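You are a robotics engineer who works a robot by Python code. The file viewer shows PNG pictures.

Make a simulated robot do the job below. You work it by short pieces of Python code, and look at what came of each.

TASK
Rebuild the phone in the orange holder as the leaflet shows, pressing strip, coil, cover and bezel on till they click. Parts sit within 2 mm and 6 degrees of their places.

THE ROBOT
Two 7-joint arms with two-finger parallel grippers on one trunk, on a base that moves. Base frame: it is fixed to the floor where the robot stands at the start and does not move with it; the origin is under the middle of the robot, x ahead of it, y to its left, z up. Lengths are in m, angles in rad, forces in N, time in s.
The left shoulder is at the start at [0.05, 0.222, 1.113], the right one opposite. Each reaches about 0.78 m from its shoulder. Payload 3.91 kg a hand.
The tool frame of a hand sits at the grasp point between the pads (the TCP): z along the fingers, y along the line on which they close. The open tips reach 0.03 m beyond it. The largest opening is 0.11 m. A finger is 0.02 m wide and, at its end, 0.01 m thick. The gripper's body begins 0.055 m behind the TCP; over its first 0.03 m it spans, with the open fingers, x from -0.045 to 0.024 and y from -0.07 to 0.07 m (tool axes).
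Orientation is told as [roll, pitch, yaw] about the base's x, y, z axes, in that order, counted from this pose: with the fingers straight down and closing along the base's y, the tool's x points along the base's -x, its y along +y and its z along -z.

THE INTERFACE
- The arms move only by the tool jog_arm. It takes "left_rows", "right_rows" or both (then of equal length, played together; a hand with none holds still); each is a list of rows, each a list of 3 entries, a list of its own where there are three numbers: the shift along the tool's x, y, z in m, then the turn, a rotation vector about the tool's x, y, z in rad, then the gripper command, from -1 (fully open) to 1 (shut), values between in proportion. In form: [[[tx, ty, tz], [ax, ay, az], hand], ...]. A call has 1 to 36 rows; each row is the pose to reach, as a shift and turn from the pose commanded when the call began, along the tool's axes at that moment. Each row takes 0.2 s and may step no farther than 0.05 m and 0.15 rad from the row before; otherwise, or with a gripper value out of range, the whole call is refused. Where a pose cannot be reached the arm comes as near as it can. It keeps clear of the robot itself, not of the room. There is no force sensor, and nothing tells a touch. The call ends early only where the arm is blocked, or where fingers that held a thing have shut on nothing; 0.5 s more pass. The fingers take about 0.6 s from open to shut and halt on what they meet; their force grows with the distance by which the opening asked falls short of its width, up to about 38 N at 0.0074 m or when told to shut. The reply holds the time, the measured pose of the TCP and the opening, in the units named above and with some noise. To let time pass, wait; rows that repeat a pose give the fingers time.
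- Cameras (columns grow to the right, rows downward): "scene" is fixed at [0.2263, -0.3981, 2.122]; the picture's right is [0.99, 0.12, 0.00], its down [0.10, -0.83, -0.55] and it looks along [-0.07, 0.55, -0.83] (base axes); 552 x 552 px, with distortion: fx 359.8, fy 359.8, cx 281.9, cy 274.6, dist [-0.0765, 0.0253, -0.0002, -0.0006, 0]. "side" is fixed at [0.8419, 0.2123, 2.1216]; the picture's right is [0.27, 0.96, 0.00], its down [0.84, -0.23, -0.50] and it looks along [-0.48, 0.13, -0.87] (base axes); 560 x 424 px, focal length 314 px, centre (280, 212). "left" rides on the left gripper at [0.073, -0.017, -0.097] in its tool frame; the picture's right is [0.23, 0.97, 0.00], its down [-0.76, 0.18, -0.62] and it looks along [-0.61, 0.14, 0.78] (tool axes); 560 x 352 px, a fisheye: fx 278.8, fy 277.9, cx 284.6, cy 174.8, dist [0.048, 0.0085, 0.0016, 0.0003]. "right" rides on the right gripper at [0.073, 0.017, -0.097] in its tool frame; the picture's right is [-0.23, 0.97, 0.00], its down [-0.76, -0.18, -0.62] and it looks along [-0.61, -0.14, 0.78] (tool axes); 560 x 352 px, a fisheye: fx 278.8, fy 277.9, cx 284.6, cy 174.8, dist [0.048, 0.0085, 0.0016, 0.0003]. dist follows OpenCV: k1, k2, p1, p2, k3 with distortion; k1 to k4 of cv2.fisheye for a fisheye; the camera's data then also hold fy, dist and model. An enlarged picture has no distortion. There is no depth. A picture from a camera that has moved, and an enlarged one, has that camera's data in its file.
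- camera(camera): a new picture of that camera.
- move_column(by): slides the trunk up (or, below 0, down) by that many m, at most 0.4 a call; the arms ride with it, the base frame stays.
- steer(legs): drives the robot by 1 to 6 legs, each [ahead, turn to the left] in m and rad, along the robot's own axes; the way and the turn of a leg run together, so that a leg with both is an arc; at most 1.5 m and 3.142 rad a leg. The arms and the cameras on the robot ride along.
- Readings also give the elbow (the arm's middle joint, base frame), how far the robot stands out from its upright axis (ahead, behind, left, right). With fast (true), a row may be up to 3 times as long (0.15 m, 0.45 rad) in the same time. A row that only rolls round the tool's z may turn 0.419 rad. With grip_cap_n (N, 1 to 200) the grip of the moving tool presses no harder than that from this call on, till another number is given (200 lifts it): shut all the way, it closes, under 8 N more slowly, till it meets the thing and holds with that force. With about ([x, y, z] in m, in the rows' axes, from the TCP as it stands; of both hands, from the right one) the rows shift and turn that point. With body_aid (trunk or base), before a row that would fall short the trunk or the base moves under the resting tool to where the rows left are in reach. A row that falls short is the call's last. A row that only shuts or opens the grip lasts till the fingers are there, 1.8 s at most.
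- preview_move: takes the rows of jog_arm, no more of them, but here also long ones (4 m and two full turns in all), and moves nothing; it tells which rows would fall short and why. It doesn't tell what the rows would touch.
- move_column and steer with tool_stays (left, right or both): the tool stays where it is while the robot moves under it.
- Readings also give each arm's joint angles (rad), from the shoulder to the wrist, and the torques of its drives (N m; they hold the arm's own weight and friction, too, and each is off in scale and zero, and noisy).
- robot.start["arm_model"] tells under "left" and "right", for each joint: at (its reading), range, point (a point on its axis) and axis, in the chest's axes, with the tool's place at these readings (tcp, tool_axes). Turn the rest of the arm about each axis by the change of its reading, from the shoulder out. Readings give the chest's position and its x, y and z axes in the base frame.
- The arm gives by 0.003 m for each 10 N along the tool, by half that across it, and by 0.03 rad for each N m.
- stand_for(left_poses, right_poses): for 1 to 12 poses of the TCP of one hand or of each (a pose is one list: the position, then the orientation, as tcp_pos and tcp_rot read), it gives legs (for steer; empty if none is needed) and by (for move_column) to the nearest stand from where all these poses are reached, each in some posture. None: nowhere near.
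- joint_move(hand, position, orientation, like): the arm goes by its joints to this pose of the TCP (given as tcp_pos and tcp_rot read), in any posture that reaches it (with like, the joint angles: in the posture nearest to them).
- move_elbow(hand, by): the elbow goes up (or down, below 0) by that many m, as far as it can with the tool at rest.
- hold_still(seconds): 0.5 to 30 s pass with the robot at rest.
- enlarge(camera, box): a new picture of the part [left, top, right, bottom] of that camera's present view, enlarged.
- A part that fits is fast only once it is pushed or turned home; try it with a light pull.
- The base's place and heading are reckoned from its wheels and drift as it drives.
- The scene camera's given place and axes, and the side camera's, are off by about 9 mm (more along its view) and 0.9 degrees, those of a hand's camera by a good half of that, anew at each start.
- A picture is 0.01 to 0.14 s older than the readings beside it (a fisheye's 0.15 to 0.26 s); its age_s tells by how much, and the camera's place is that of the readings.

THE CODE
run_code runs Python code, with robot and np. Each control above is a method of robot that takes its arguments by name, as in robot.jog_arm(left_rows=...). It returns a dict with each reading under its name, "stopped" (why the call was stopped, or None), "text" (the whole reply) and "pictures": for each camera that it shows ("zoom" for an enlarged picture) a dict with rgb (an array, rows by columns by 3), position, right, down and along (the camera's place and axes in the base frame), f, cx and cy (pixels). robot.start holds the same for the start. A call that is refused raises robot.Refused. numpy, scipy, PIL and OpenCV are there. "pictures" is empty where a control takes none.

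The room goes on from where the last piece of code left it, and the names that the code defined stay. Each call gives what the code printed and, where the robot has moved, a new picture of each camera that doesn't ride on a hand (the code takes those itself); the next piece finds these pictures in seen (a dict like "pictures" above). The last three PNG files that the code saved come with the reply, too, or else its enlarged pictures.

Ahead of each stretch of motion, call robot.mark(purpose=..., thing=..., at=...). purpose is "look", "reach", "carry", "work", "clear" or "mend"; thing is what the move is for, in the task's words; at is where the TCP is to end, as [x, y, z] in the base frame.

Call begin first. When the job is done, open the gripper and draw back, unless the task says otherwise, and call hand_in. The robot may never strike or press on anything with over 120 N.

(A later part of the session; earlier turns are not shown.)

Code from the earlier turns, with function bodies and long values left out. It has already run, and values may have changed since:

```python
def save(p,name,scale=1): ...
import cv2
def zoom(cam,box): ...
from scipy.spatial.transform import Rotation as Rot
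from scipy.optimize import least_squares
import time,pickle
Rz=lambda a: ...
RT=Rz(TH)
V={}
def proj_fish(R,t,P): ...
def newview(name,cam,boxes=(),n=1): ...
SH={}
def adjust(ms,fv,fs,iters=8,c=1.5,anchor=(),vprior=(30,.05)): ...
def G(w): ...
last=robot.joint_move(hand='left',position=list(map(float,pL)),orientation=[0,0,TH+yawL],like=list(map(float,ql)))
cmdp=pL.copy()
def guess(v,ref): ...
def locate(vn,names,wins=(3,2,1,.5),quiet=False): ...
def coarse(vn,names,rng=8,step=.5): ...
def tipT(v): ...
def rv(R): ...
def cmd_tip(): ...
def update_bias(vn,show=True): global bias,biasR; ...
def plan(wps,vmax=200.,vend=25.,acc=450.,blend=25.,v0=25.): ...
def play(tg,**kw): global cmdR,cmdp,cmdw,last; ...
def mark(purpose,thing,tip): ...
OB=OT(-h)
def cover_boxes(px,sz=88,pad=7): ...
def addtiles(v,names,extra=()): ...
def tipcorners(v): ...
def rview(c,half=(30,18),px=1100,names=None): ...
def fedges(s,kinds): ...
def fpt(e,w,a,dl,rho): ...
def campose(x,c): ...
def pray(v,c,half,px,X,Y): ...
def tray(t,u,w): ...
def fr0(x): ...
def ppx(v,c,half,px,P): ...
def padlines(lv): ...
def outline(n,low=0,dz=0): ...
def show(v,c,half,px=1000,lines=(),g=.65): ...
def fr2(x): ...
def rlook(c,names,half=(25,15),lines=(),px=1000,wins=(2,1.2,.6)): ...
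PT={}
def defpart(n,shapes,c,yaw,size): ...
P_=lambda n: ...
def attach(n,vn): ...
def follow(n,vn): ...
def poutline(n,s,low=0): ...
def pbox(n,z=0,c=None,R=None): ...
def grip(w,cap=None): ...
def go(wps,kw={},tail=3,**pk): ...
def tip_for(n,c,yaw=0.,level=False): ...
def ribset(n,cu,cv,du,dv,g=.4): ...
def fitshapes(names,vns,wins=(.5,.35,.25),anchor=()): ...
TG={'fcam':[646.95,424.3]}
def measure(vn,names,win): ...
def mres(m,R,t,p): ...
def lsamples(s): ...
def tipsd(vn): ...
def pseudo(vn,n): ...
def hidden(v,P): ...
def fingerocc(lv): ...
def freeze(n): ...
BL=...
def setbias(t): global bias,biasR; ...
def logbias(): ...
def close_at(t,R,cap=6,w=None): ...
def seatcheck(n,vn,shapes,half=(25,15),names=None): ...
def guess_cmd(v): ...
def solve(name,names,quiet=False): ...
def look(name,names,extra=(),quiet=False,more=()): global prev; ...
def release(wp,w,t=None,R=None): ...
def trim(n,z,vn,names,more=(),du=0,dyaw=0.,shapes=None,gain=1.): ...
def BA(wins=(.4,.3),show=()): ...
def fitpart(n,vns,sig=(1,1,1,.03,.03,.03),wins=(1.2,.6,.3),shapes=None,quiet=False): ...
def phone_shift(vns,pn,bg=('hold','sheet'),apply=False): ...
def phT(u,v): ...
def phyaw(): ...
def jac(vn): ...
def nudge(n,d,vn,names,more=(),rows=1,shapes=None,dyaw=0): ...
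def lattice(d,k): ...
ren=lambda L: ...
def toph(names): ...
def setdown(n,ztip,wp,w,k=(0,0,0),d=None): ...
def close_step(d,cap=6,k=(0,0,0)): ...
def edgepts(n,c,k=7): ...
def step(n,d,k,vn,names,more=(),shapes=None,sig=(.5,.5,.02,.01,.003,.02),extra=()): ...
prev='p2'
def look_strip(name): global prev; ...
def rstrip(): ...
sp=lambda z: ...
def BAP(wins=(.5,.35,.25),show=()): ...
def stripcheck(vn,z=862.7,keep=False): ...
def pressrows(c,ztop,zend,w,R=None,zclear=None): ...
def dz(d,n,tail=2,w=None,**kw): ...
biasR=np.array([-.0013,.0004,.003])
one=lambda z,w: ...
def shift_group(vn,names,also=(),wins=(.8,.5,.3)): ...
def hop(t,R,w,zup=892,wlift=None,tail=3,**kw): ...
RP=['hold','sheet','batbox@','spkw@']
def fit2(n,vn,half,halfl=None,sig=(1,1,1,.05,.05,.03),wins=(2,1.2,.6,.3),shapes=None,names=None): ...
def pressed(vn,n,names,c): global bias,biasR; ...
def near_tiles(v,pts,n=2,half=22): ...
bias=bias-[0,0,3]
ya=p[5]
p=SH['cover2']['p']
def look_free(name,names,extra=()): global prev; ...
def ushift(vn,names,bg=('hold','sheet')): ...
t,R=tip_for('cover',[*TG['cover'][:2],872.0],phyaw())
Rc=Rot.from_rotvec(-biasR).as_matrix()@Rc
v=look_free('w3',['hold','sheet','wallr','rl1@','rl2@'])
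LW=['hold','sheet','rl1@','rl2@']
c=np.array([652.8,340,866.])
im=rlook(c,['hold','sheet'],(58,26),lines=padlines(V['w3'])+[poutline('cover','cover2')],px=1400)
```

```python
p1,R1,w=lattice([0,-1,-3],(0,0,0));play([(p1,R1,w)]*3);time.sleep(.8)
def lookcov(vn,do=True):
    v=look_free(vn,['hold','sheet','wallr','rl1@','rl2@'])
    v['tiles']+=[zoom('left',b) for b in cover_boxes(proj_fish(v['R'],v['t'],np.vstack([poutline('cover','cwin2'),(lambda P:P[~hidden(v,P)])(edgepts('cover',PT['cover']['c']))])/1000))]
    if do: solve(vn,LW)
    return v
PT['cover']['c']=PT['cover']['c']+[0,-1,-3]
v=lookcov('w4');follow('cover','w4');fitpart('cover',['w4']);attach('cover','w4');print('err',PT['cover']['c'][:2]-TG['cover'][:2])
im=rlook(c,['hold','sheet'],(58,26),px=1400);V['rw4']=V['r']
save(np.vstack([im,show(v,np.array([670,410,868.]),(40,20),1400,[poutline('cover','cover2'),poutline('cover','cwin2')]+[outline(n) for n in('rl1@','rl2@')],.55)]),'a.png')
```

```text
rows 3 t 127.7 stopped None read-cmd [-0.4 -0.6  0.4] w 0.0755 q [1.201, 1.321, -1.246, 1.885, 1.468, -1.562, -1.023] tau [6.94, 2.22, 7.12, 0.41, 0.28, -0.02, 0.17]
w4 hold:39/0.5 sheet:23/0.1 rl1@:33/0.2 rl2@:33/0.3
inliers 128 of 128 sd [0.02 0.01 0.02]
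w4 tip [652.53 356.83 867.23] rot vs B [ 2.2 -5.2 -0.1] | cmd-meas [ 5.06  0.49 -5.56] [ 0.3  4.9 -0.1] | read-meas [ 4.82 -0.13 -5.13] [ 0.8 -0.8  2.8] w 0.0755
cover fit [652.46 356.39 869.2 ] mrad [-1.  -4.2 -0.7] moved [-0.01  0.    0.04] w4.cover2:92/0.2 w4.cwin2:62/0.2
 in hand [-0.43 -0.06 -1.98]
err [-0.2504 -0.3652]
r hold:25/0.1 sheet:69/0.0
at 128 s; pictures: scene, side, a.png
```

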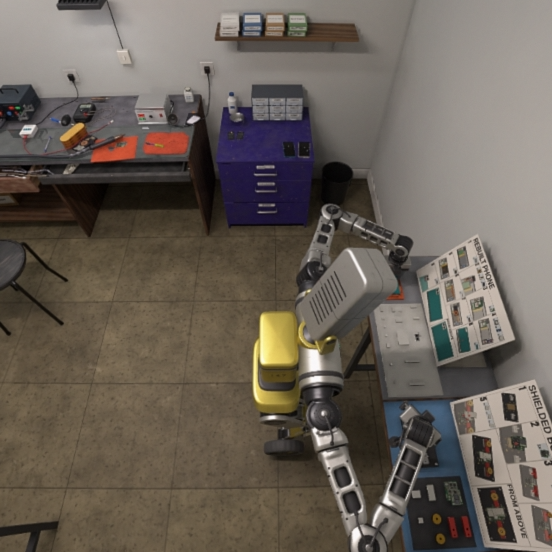

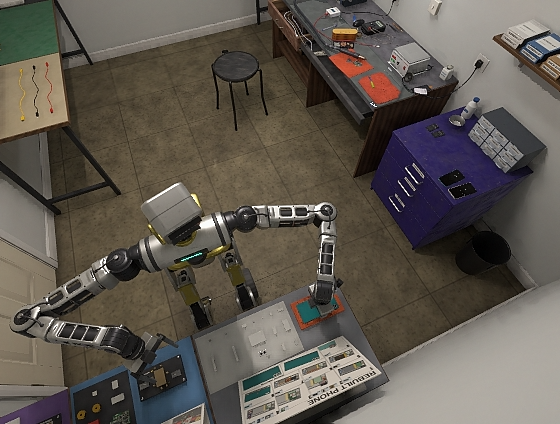

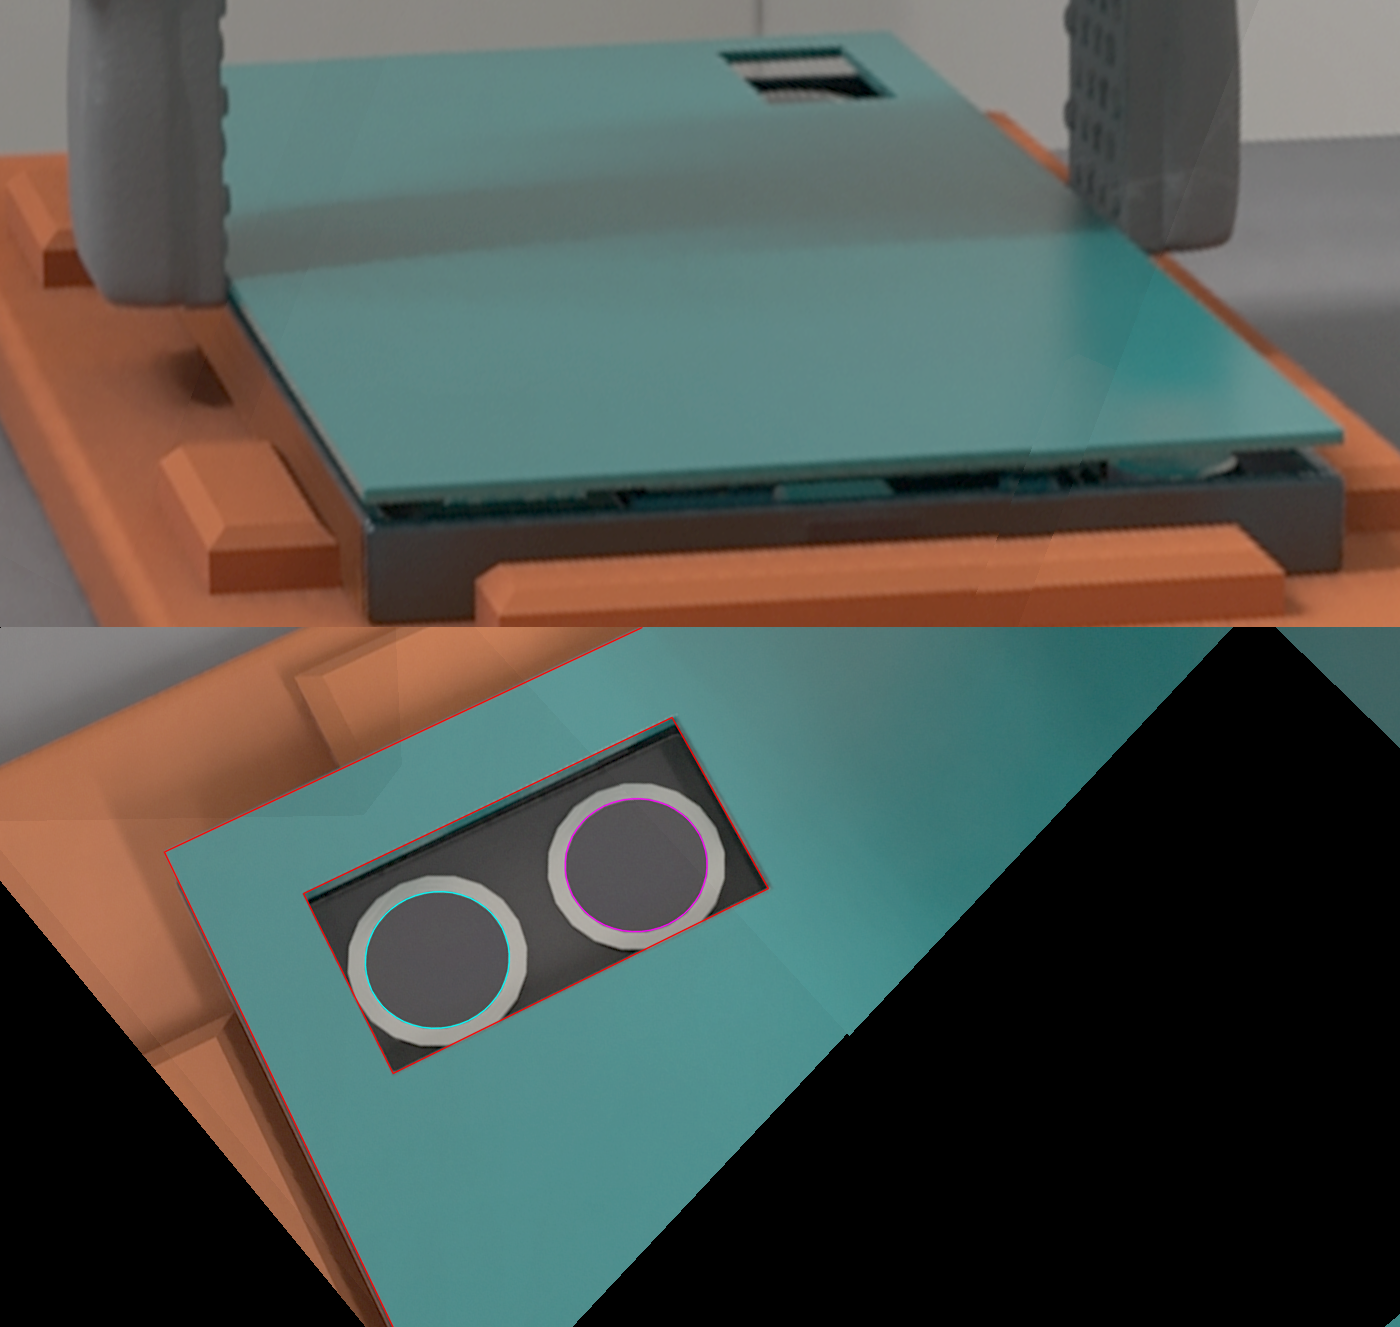

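```python
mark('clear','cover',tipT(V['w4'])[0])
release(75.8,83)
PT['cover']['c']=np.array([*TG['cover'][:2],868.2]);PT['cover']['R']=Rz(phyaw())
v=lookcov('w5');fitpart('cover',['w5']);print('err',PT['cover']['c'][:2]-TG['cover'][:2])
im=rlook(c,['hold','sheet'],(58,26),px=1400);V['rw5']=V['r']
save(np.vstack([im,show(v,np.array([670,410,868.]),(40,20),1400,[poutline('cover','cover2'),poutline('cover','cwin2')]+[outline(n) for n in('rl1@','rl2@')],.55)]),'a.png')
```

```text
rows 3 t 128.5 stopped None read-cmd [-0.4 -0.8  0.4] w 0.0831 q [1.201, 1.321, -1.246, 1.885, 1.468, -1.562, -1.023] tau [6.86, 2.94, 7.7, 0.08, 0.14, -0.01, 0.09]
w5 hold:42/0.4 sheet:21/0.1 rl1@:33/0.2 rl2@:33/0.3
inliers 117 of 129 sd [0.02 0.01 0.02]
w5 tip [652.69 356.2  866.98] rot vs B [ 2.8 -3.1 -1. ] | cmd-meas [ 4.9   1.12 -5.31] [-0.4  2.8  0.8] | read-meas [ 4.63  0.37 -4.88] [ 2.2 -2.9  3.8] w 0.0831
cover fit [652.82 356.56 868.04] mrad [-2.8  5.2 -0.9] moved [ 0.1  -0.2  -0.16] w5.cover2:103/0.2 w5.cwin2:62/0.2
err [ 0.1028 -0.2001]
r hold:28/0.1 sheet:71/0.0
at 129 s; pictures: scene, side, a.png
```

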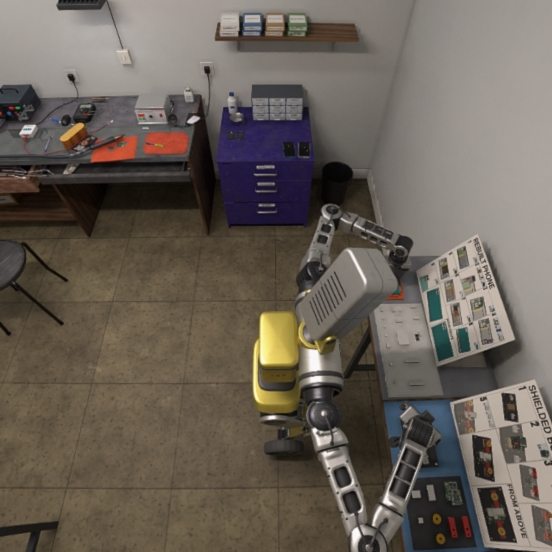

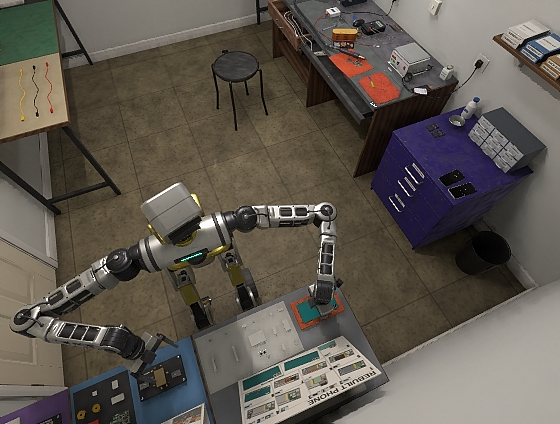

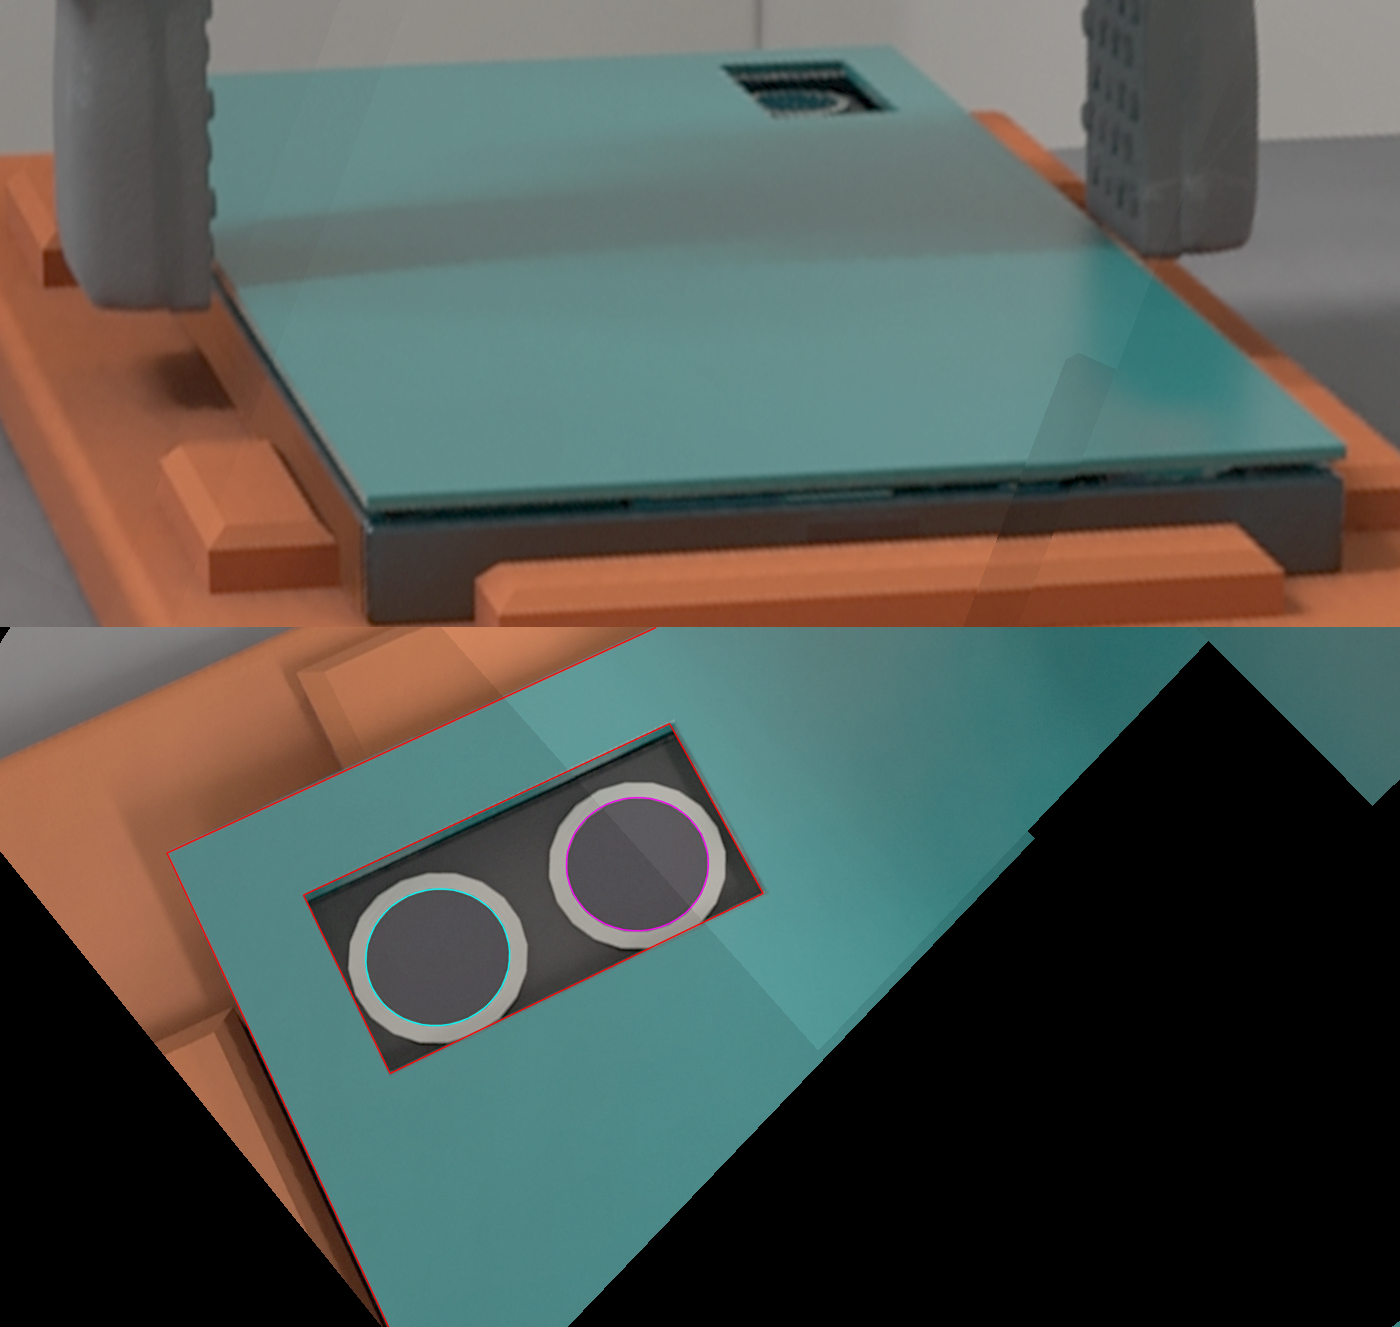

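```python
bias=np.array([5.05,0.8,-5.5]);biasR=np.array([0.,3.5,0.])/1000;b_ph=(bias.copy(),biasR.copy())
cp=TG['cover'][:2]
mark('work','cover',[*cp,867])
play(pressrows(cp,868.5,858.3,36,R=OB,zclear=872),grip_cap_n=30);time.sleep(.8)
rd=RT.T@(np.array(last['left_tcp_pos'])-cmdp)*1000
bias=bias-[0,0,rd[2]];PT['cover']['c'][2]=866.8
v=lookcov('w6');fitpart('cover',['w6']);print('err',PT['cover']['c'][:2]-TG['cover'][:2])
im=rlook(c,['hold','sheet'],(58,26),px=1400);V['rw6']=V['r']
save(np.vstack([im,show(v,np.array([670,410,868.]),(40,20),1400,[poutline('cover','cover2'),poutline('cover','cwin2')]+[outline(n) for n in('rl1@','rl2@')],.55)]),'a.png')
```

```text
rows 12 t 132.2 stopped None read-cmd [ 1.4 -0.3 10.2] w 0.0354 q [1.196, 1.314, -1.241, 1.871, 1.468, -1.567, -1.03] tau [1.92, 1.26, 1.68, -0.54, -0.01, 0.47, 0.11]
w6 hold:50/0.3 sheet:25/0.0 rl1@:33/0.1 rl2@:33/0.5
inliers 134 of 141 sd [0.01 0.01 0.03]
w6 tip [653.17 356.94 867.15] rot vs B [ 6.7 -1.7 -2.3] | cmd-meas [  4.6    0.61 -14.35] [-6.7  5.2  2.3] | read-meas [ 6.16  0.45 -4.14] [-1.7 -0.3  6.1] w 0.0354
cover fit [652.62 356.62 866.85] mrad [ 0.6  3.7 -1.6] moved [-0.2   0.07  0.05] w6.cover2:72/0.2 w6.cwin2:62/0.2
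err [-0.095  -0.1339]
r hold:26/0.1 sheet:70/0.0
at 132 s; pictures: scene, side, a.png
```

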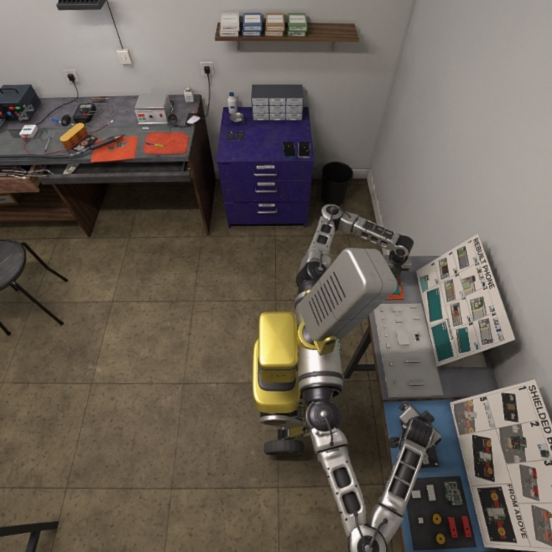

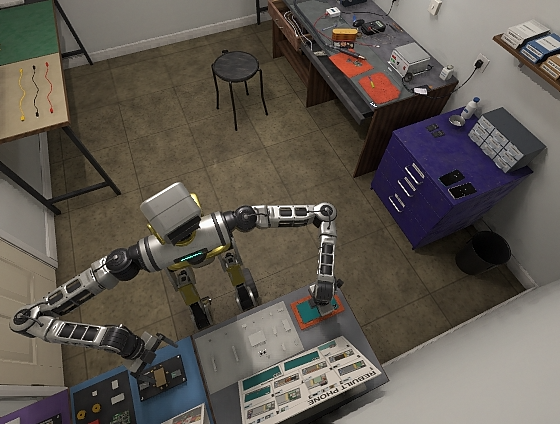

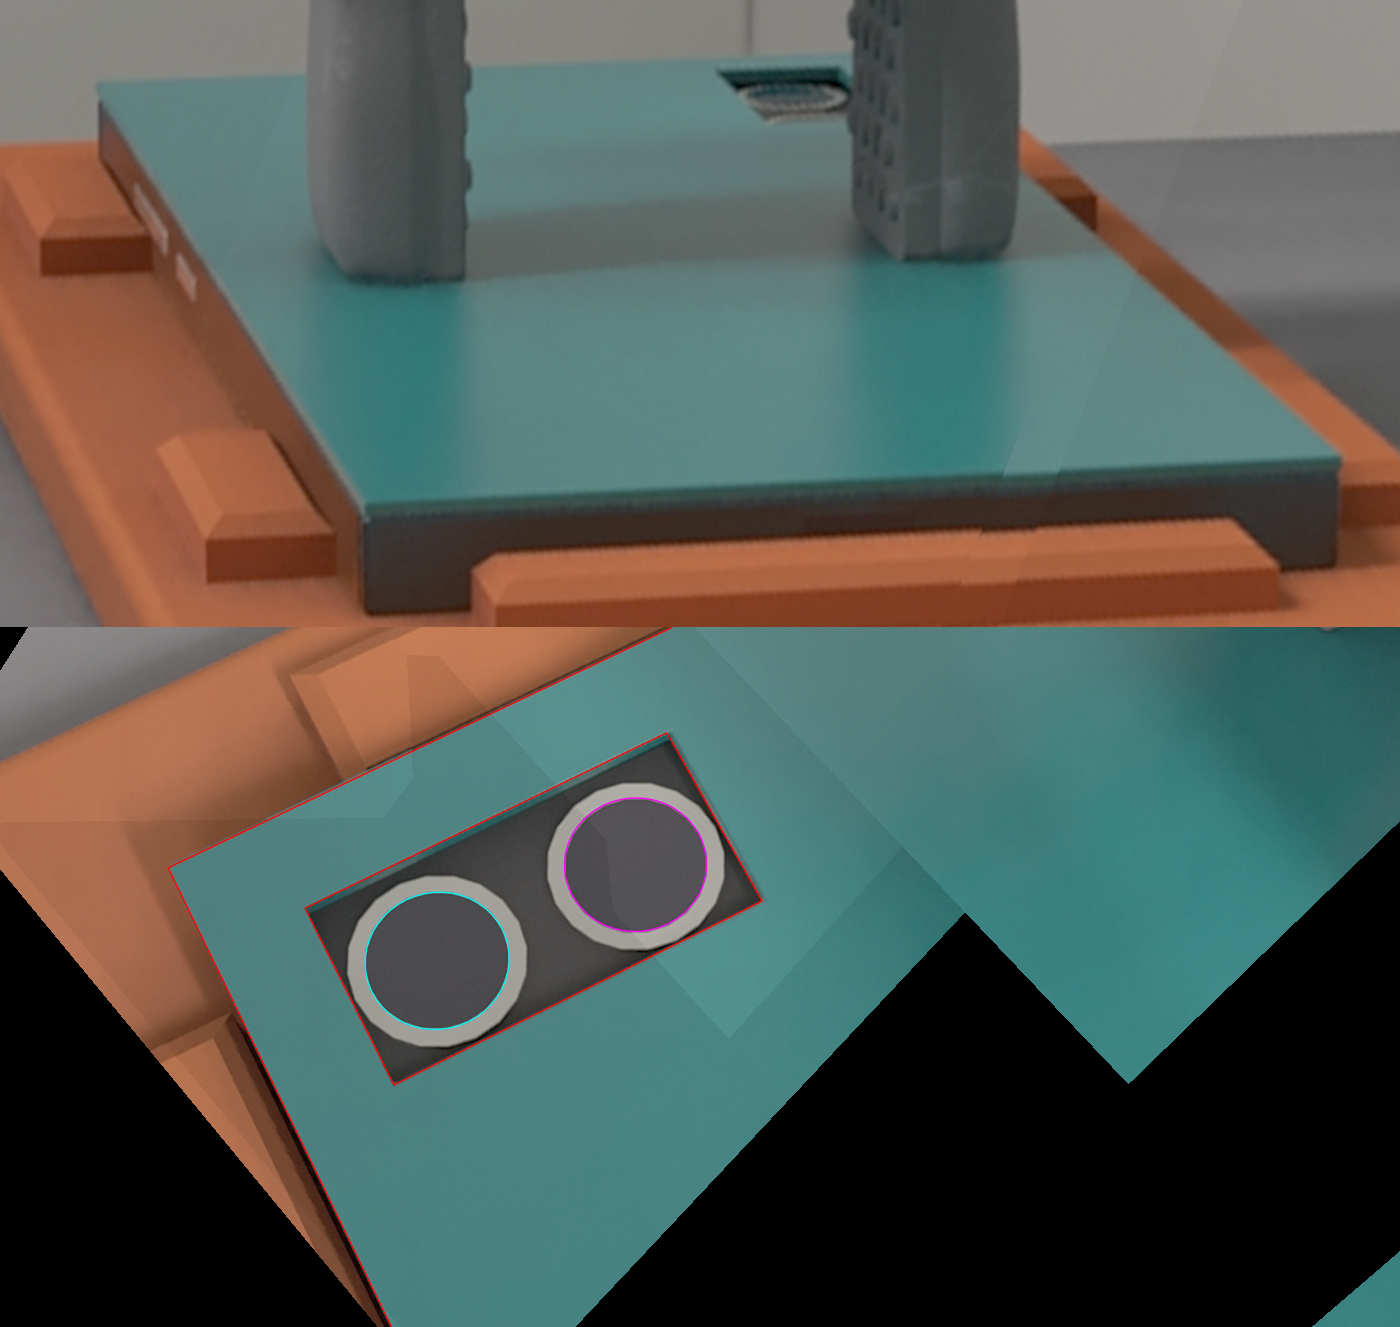

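```python
defpart('bezel',['bz1','bz2','bezbox'],[723.33,94.35,853.7],0.,[16.2,28,1.85])
t=np.array([723.33,85.8,855.0])
mark('reach','bezel',t-[0,0,1])
BL.append((np.array([684.7,-40,858.]),np.array([6.2,-.1,-5.1]),np.array([.4,2.9,4.1])/1000))
hop(t,OB,27,zup=888,grip_cap_n=30)
v=look('z1',['bz1','bz2','ped2','ped1','sheet','sheet2'],more=['bezbox'])
save(show(v,t+[0,8,0],(32,26),1100,padlines(v)+[pbox('bezel')],.55),'a.png')
pt,Rt=tipT(v);print(Rt.T@(PT['bezel']['c']-pt),rv(Rt@OB.T)*1000)
im=rlook(c,['hold','sheet'],(58,26),px=1400);V['rz1']=V['r'];save(im,'b.png')
```

```text
rows 15 t 135.3 stopped None read-cmd [ 0.  -1.  -1.8] w 0.0272 q [1.311, 0.494, -1.363, 1.607, 1.344, -1.66, -0.492] tau [11.9, 0.89, 7.52, 0.72, 0.18, -0.01, 0.1]
z1 bz1:36/0.1 bz2:36/0.3 ped2:23/0.2 ped1:10/0.2 sheet:10/0.1 sheet2:26/0.1
inliers 140 of 141 sd [0.01 0.04 0.08]
z1 tip [722.74  85.61 853.46] rot vs B [-3.8 -3.7  2.5] | cmd-meas [ 6.39  0.57 -4.02] [4.8 5.2 0.8] | read-meas [ 6.45 -0.42 -5.86] [ 3.8  3.7 -1.7] w 0.0272
[ 8.7368  0.6103 -0.2662] [-3.7677 -3.66    2.528 ]
r hold:39/0.1 sheet:86/0.1
at 135 s; pictures: scene, side, a.png, b.png
```

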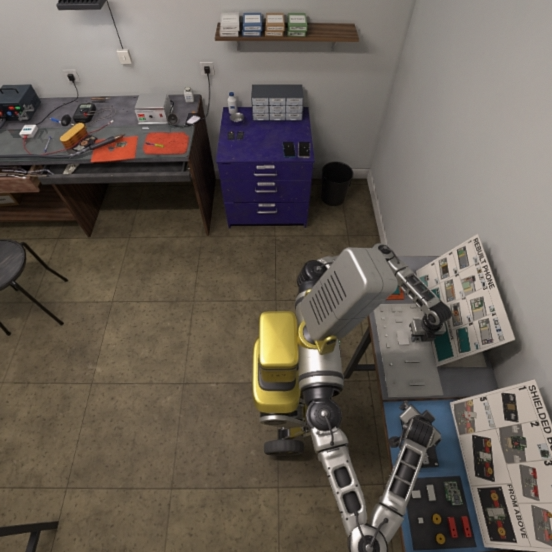

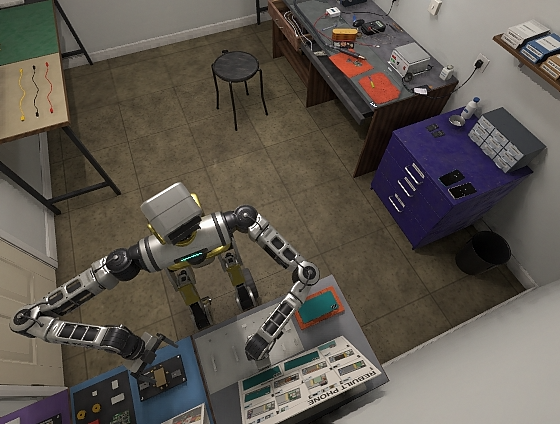

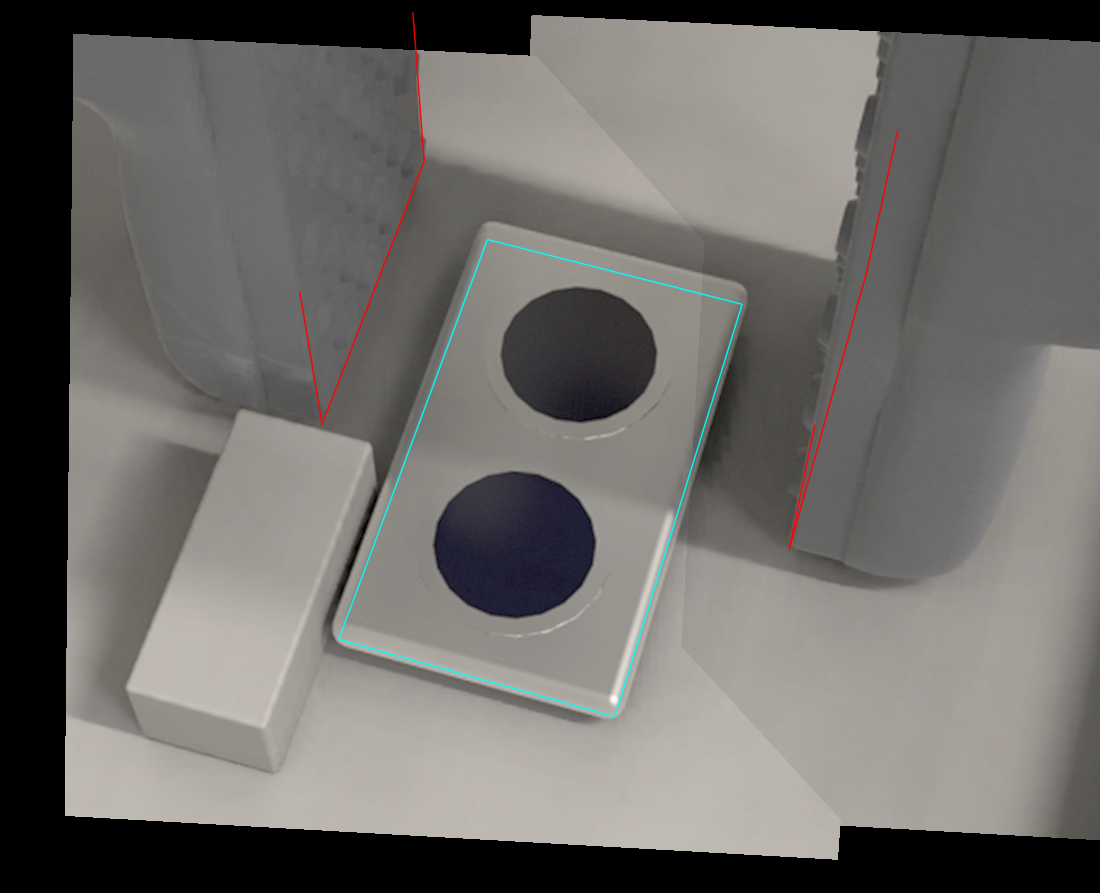

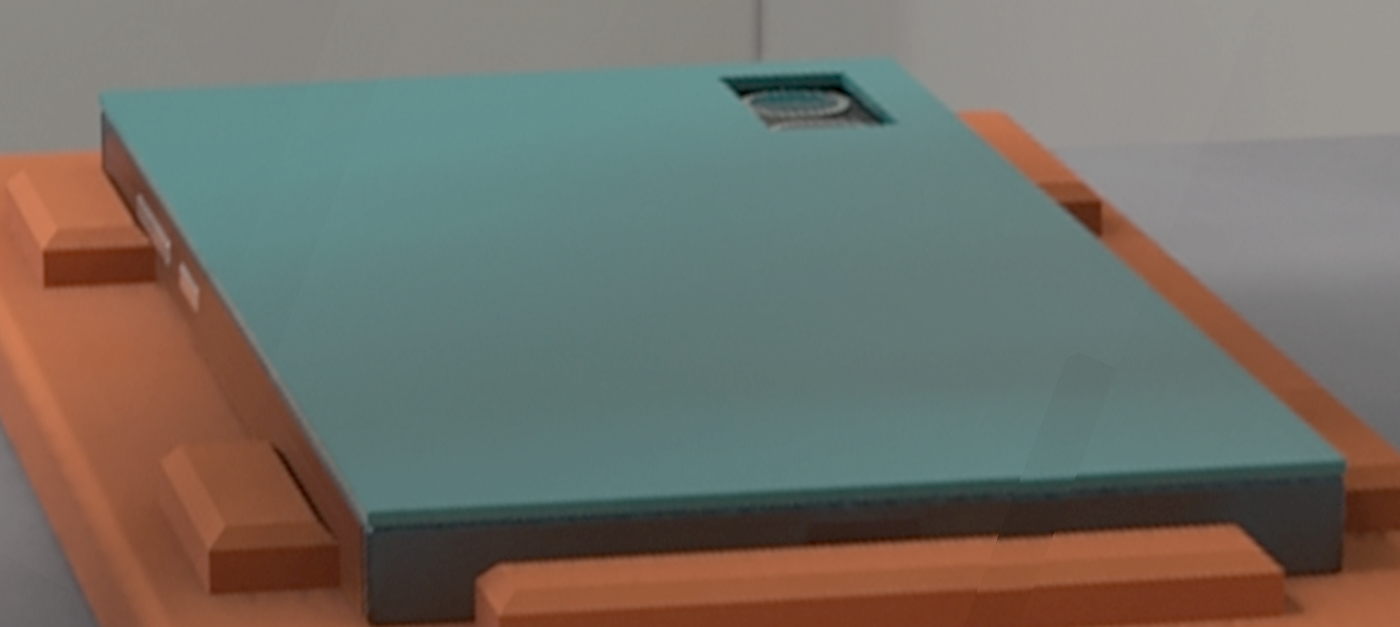

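```python
close_step([0,0,0],6)
v=look_free('z2',['bz1','bz2','bezbox','ped2'])
PT['bezel']['c'][0]-=.6
fitpart('bezel',['z2'],sig=(1,1,.1,.01,.01,.03),shapes=['bz1','bz2']);attach('bezel','z2');print((rv(PT['bezel']['hR']@OB)*1000).round(1))
save(show(v,t+[0,8,0],(32,26),1100,padlines(v)+[pbox('bezel'),poutline('bezel','bz1'),poutline('bezel','bz2'),outline('ped2')],.55),'a.png')
```

```text
rows 1 t 136.9 stopped None read-cmd [ 0.  -0.9 -1.6] w 0.0165 q [1.311, 0.494, -1.363, 1.607, 1.344, -1.66, -0.492] tau [11.79, -0.21, 7.27, 0.7, 0.16, -0.02, 0.13]
bezel fit [722.67  95.07 853.69] mrad [ 0.9 -4.7  2.9] moved [-0.06  0.72 -0.01] z2.bz1:36/0.2 z2.bz2:36/0.1
 in hand [ 9.46 -0.05 -0.26]
[-1.1  4.7 -0.4]
at 137 s; pictures: scene, side, a.png
```

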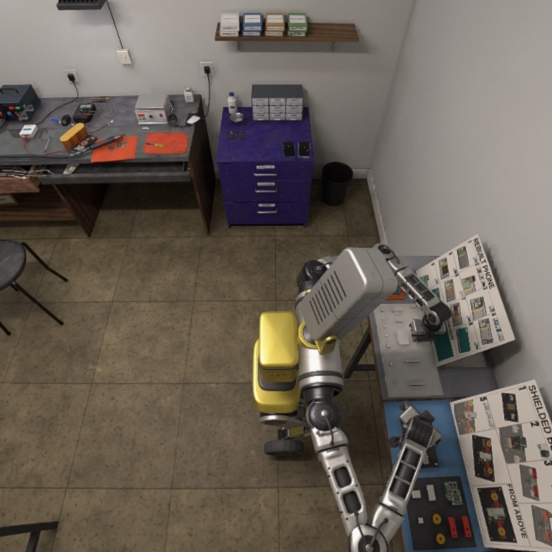

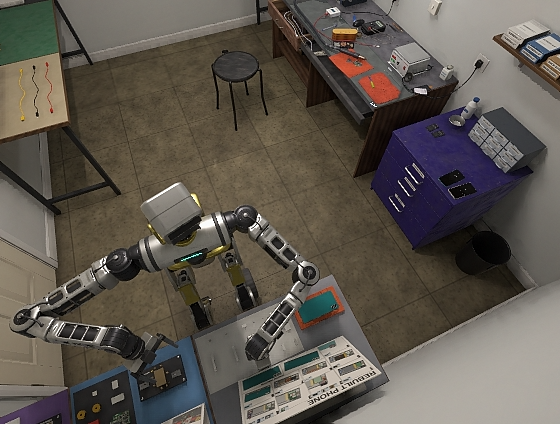

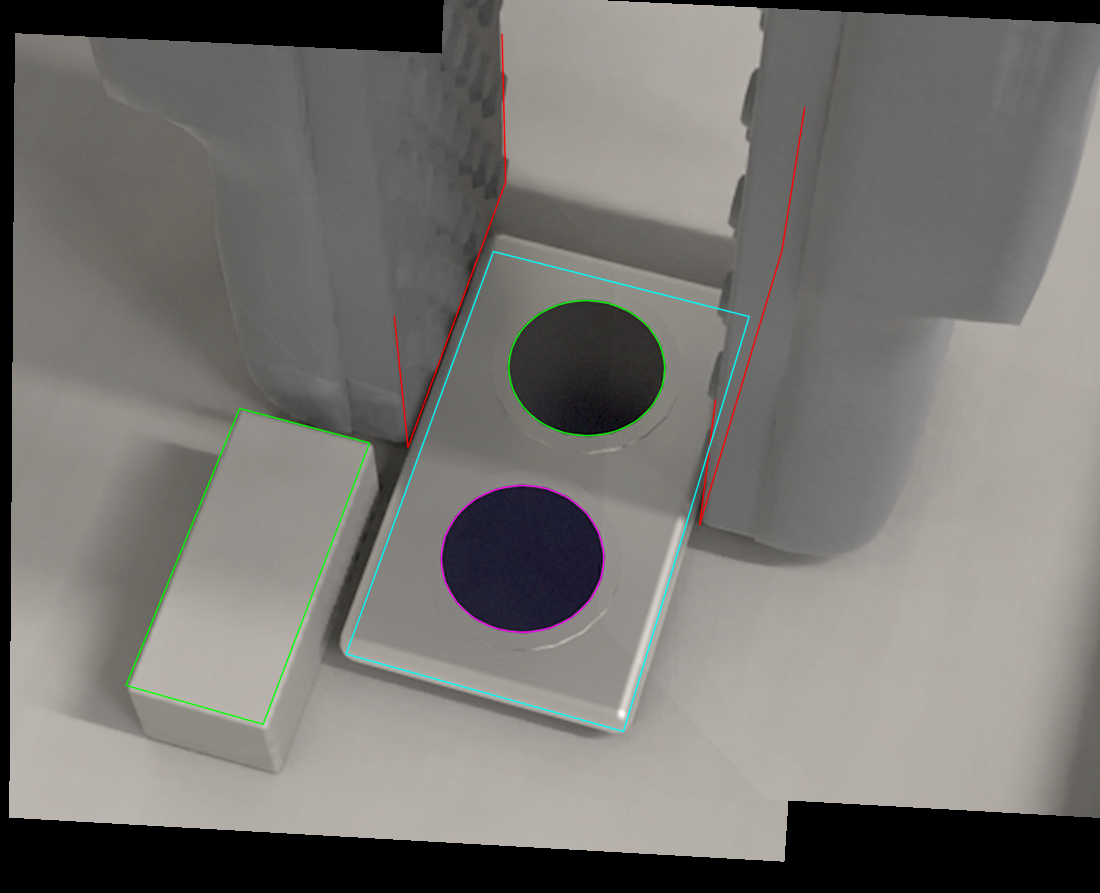

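```python
freeze('cover');o=V['w6']['t']*1000
for n in('cover2@','cwin2@'):
    q=SH[n]['p'];k=(o[2]-867.05)/(o[2]-q[2]);q[:3]=o+(q[:3]-o)*k;q[3:5]*=k;print(n,q)
TG['bezel']=[*phT(678.69,416.29),867.05];print(TG['bezel'])
t,R=tip_for('bezel',[*TG['bezel'][:2],871.6],phyaw());print(t)
mark('carry','bezel',t-[0,0,3])
hop(t,R,0,zup=886)
LZ=['cover2@','hold','sheet']
v=look('z3',LZ,more=['cwin2@'],extra=[edgepts('bezel',np.r_[TG['bezel'][:2],873.4])])
follow('bezel','z3');fitpart('bezel',['z3'],sig=(1,1,.1,.01,.01,.03),shapes=['bz1','bz2']);attach('bezel','z3');print('err',PT['bezel']['c']-TG['bezel'])
def bzview(vn):
    cb=np.array([678.7,414,869.]);L=padlines(V[vn])+[pbox('bezel'),poutline('bezel','bz1'),poutline('bezel','bz2'),outline('cwin2@')]
    im=rlook(cb,['hold','sheet'],(26,9),lines=L,px=1200);V['r'+vn]=V['r']
    save(np.vstack([im,show(V['r'],cb,(26,9),1200),show(V[vn],cb,(36,22),1200,L,.55)]),'a.png')
bzview('z3')
```

```text
cover2@ [652.7058 356.2848 867.05    75.8464 156.0386  -0.0016   0.    ]
cwin2@ [678.7144 416.3747 867.05    11.9933  23.6941  -0.0007   0.    ]
[np.float64(678.7163220006202), np.float64(416.3974189012487), 867.05]
[678.7432 406.9418 871.3359]
rows 16 t 140.2 stopped None read-cmd [ 0.5  0.  -0.3] w 0.0165 q [1.262, 1.304, -1.278, 1.67, 1.484, -1.574, -1.22] tau [7.26, 3.42, 7.52, -0.24, 0.13, 0.03, 0.08]
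z3 cover2@:49/0.4 hold:37/0.4 sheet:59/0.1
inliers 127 of 145 sd [0.01 0.01 0.03]
z3 tip [678.23 406.76 872.  ] rot vs B [ 5.  -1.8 -2.1] | cmd-meas [ 5.21  1.39 -6.1 ] [-2.1  2.7  0.2] | read-meas [ 5.77  1.55 -6.4 ] [3.  0.8 3.9] w 0.0165
bezel fit [678.21 416.2  872.29] mrad [ 9.2 -2.7 -1.2] moved [ 0.01 -0.01 -0.02] z3.bz1:36/0.1 z3.bz2:36/0.1
 in hand [ 9.44 -0.04 -0.24]
err [-0.5101 -0.2015  5.2425]
r hold:39/0.1 sheet:70/0.0
at 140 s; pictures: scene, side, a.png
```

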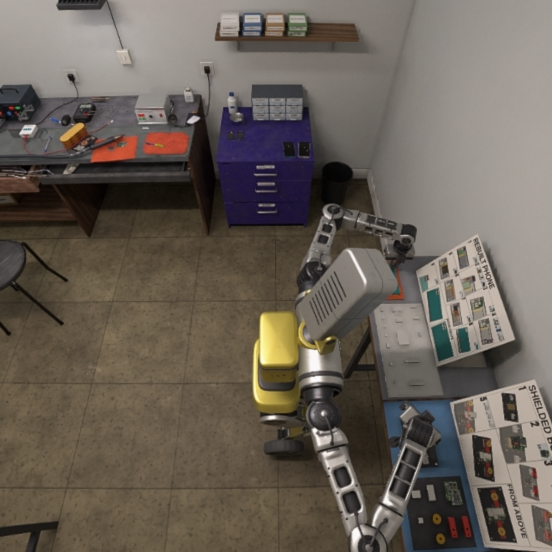

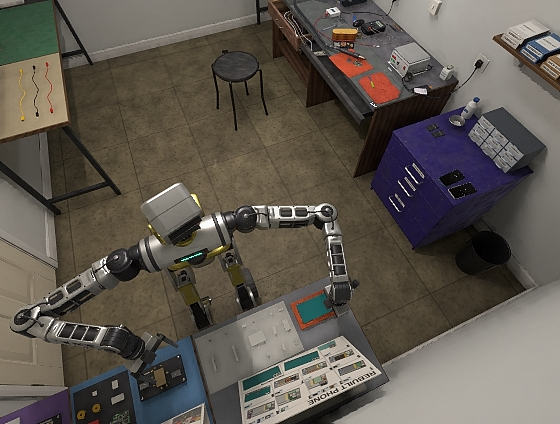

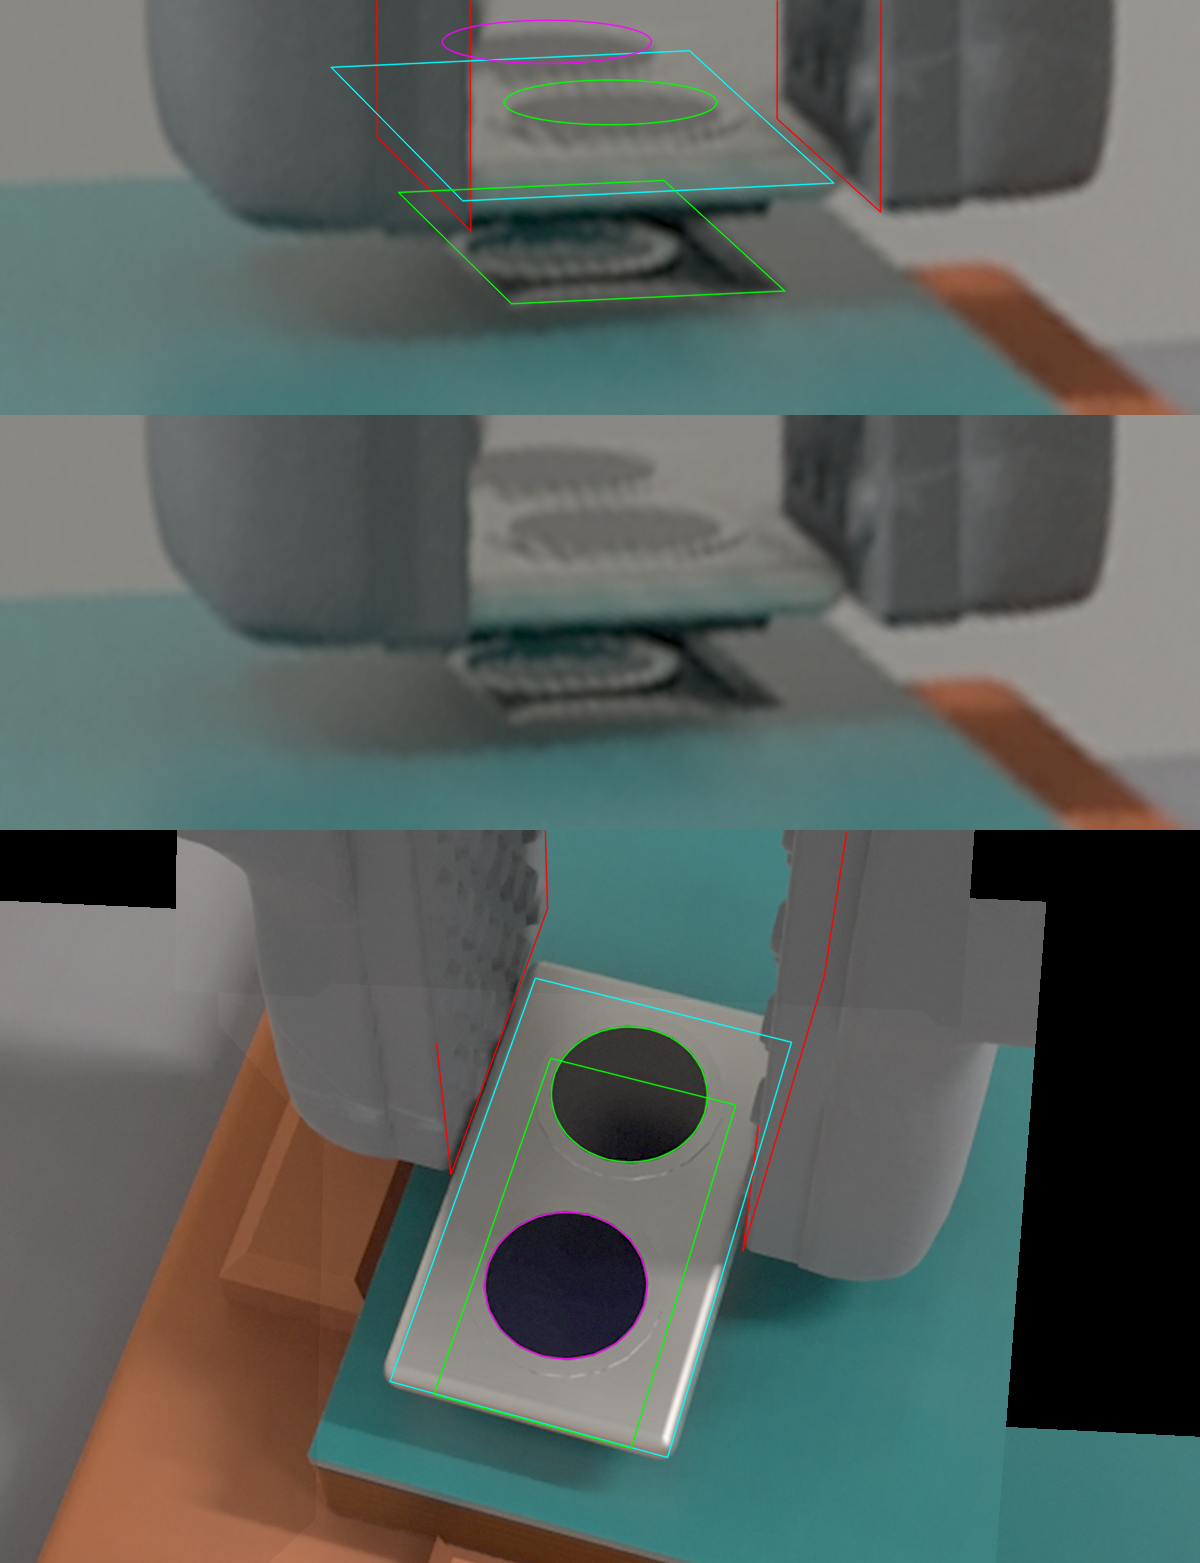

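```python
logbias()
setdown('bezel',None,16.8,23,d=np.array([0,0,-3.]))
v=look('z4',LZ,extra=[edgepts('bezel',np.r_[TG['bezel'][:2],870.2])])
PT['bezel']['c']=np.r_[TG['bezel'][:2],868.3];PT['bezel']['R']=np.eye(3)
bzview('z4')
fitpart('bezel',['z4','r'],sig=(1,1,1,.02,.02,.03),shapes=['bz1','bz2']);print('err',PT['bezel']['c']-TG['bezel'])
```

```text
step [ 0.  0. -3.] leaves [-0.5101 -0.2015] tip z 869.0030066247397
rows 5 t 141.6 stopped None read-cmd [0.3 0.1 0.4] w 0.0219 q [1.255, 1.304, -1.281, 1.67, 1.48, -1.564, -1.22] tau [7.56, 2.98, 7.25, -0.3, 0.12, 0.0, 0.11]
z4 cover2@:50/0.4 hold:36/0.6 sheet:60/0.1
inliers 141 of 146 sd [0.01 0.01 0.03]
z4 tip [678.24 407.1  868.27] rot vs B [ 4.5 -1.2 -2. ] | cmd-meas [ 5.19  1.05 -5.37] [-1.7  2.1  0. ] | read-meas [ 5.57  1.34 -4.97] [3.5 0.2 3.8] w 0.0219
r hold:35/0.1 sheet:71/0.0
bezel fit [678.7  416.23 868.47] mrad [-2.8 -9.1 22.9] moved [-0.02 -0.17  0.17] z4.bz1:36/0.2 z4.bz2:36/0.2 r.bz1:36/0.2 r.bz2:36/0.2
err [-0.0209 -0.1718  1.4249]
at 142 s; pictures: scene, side, a.png
```

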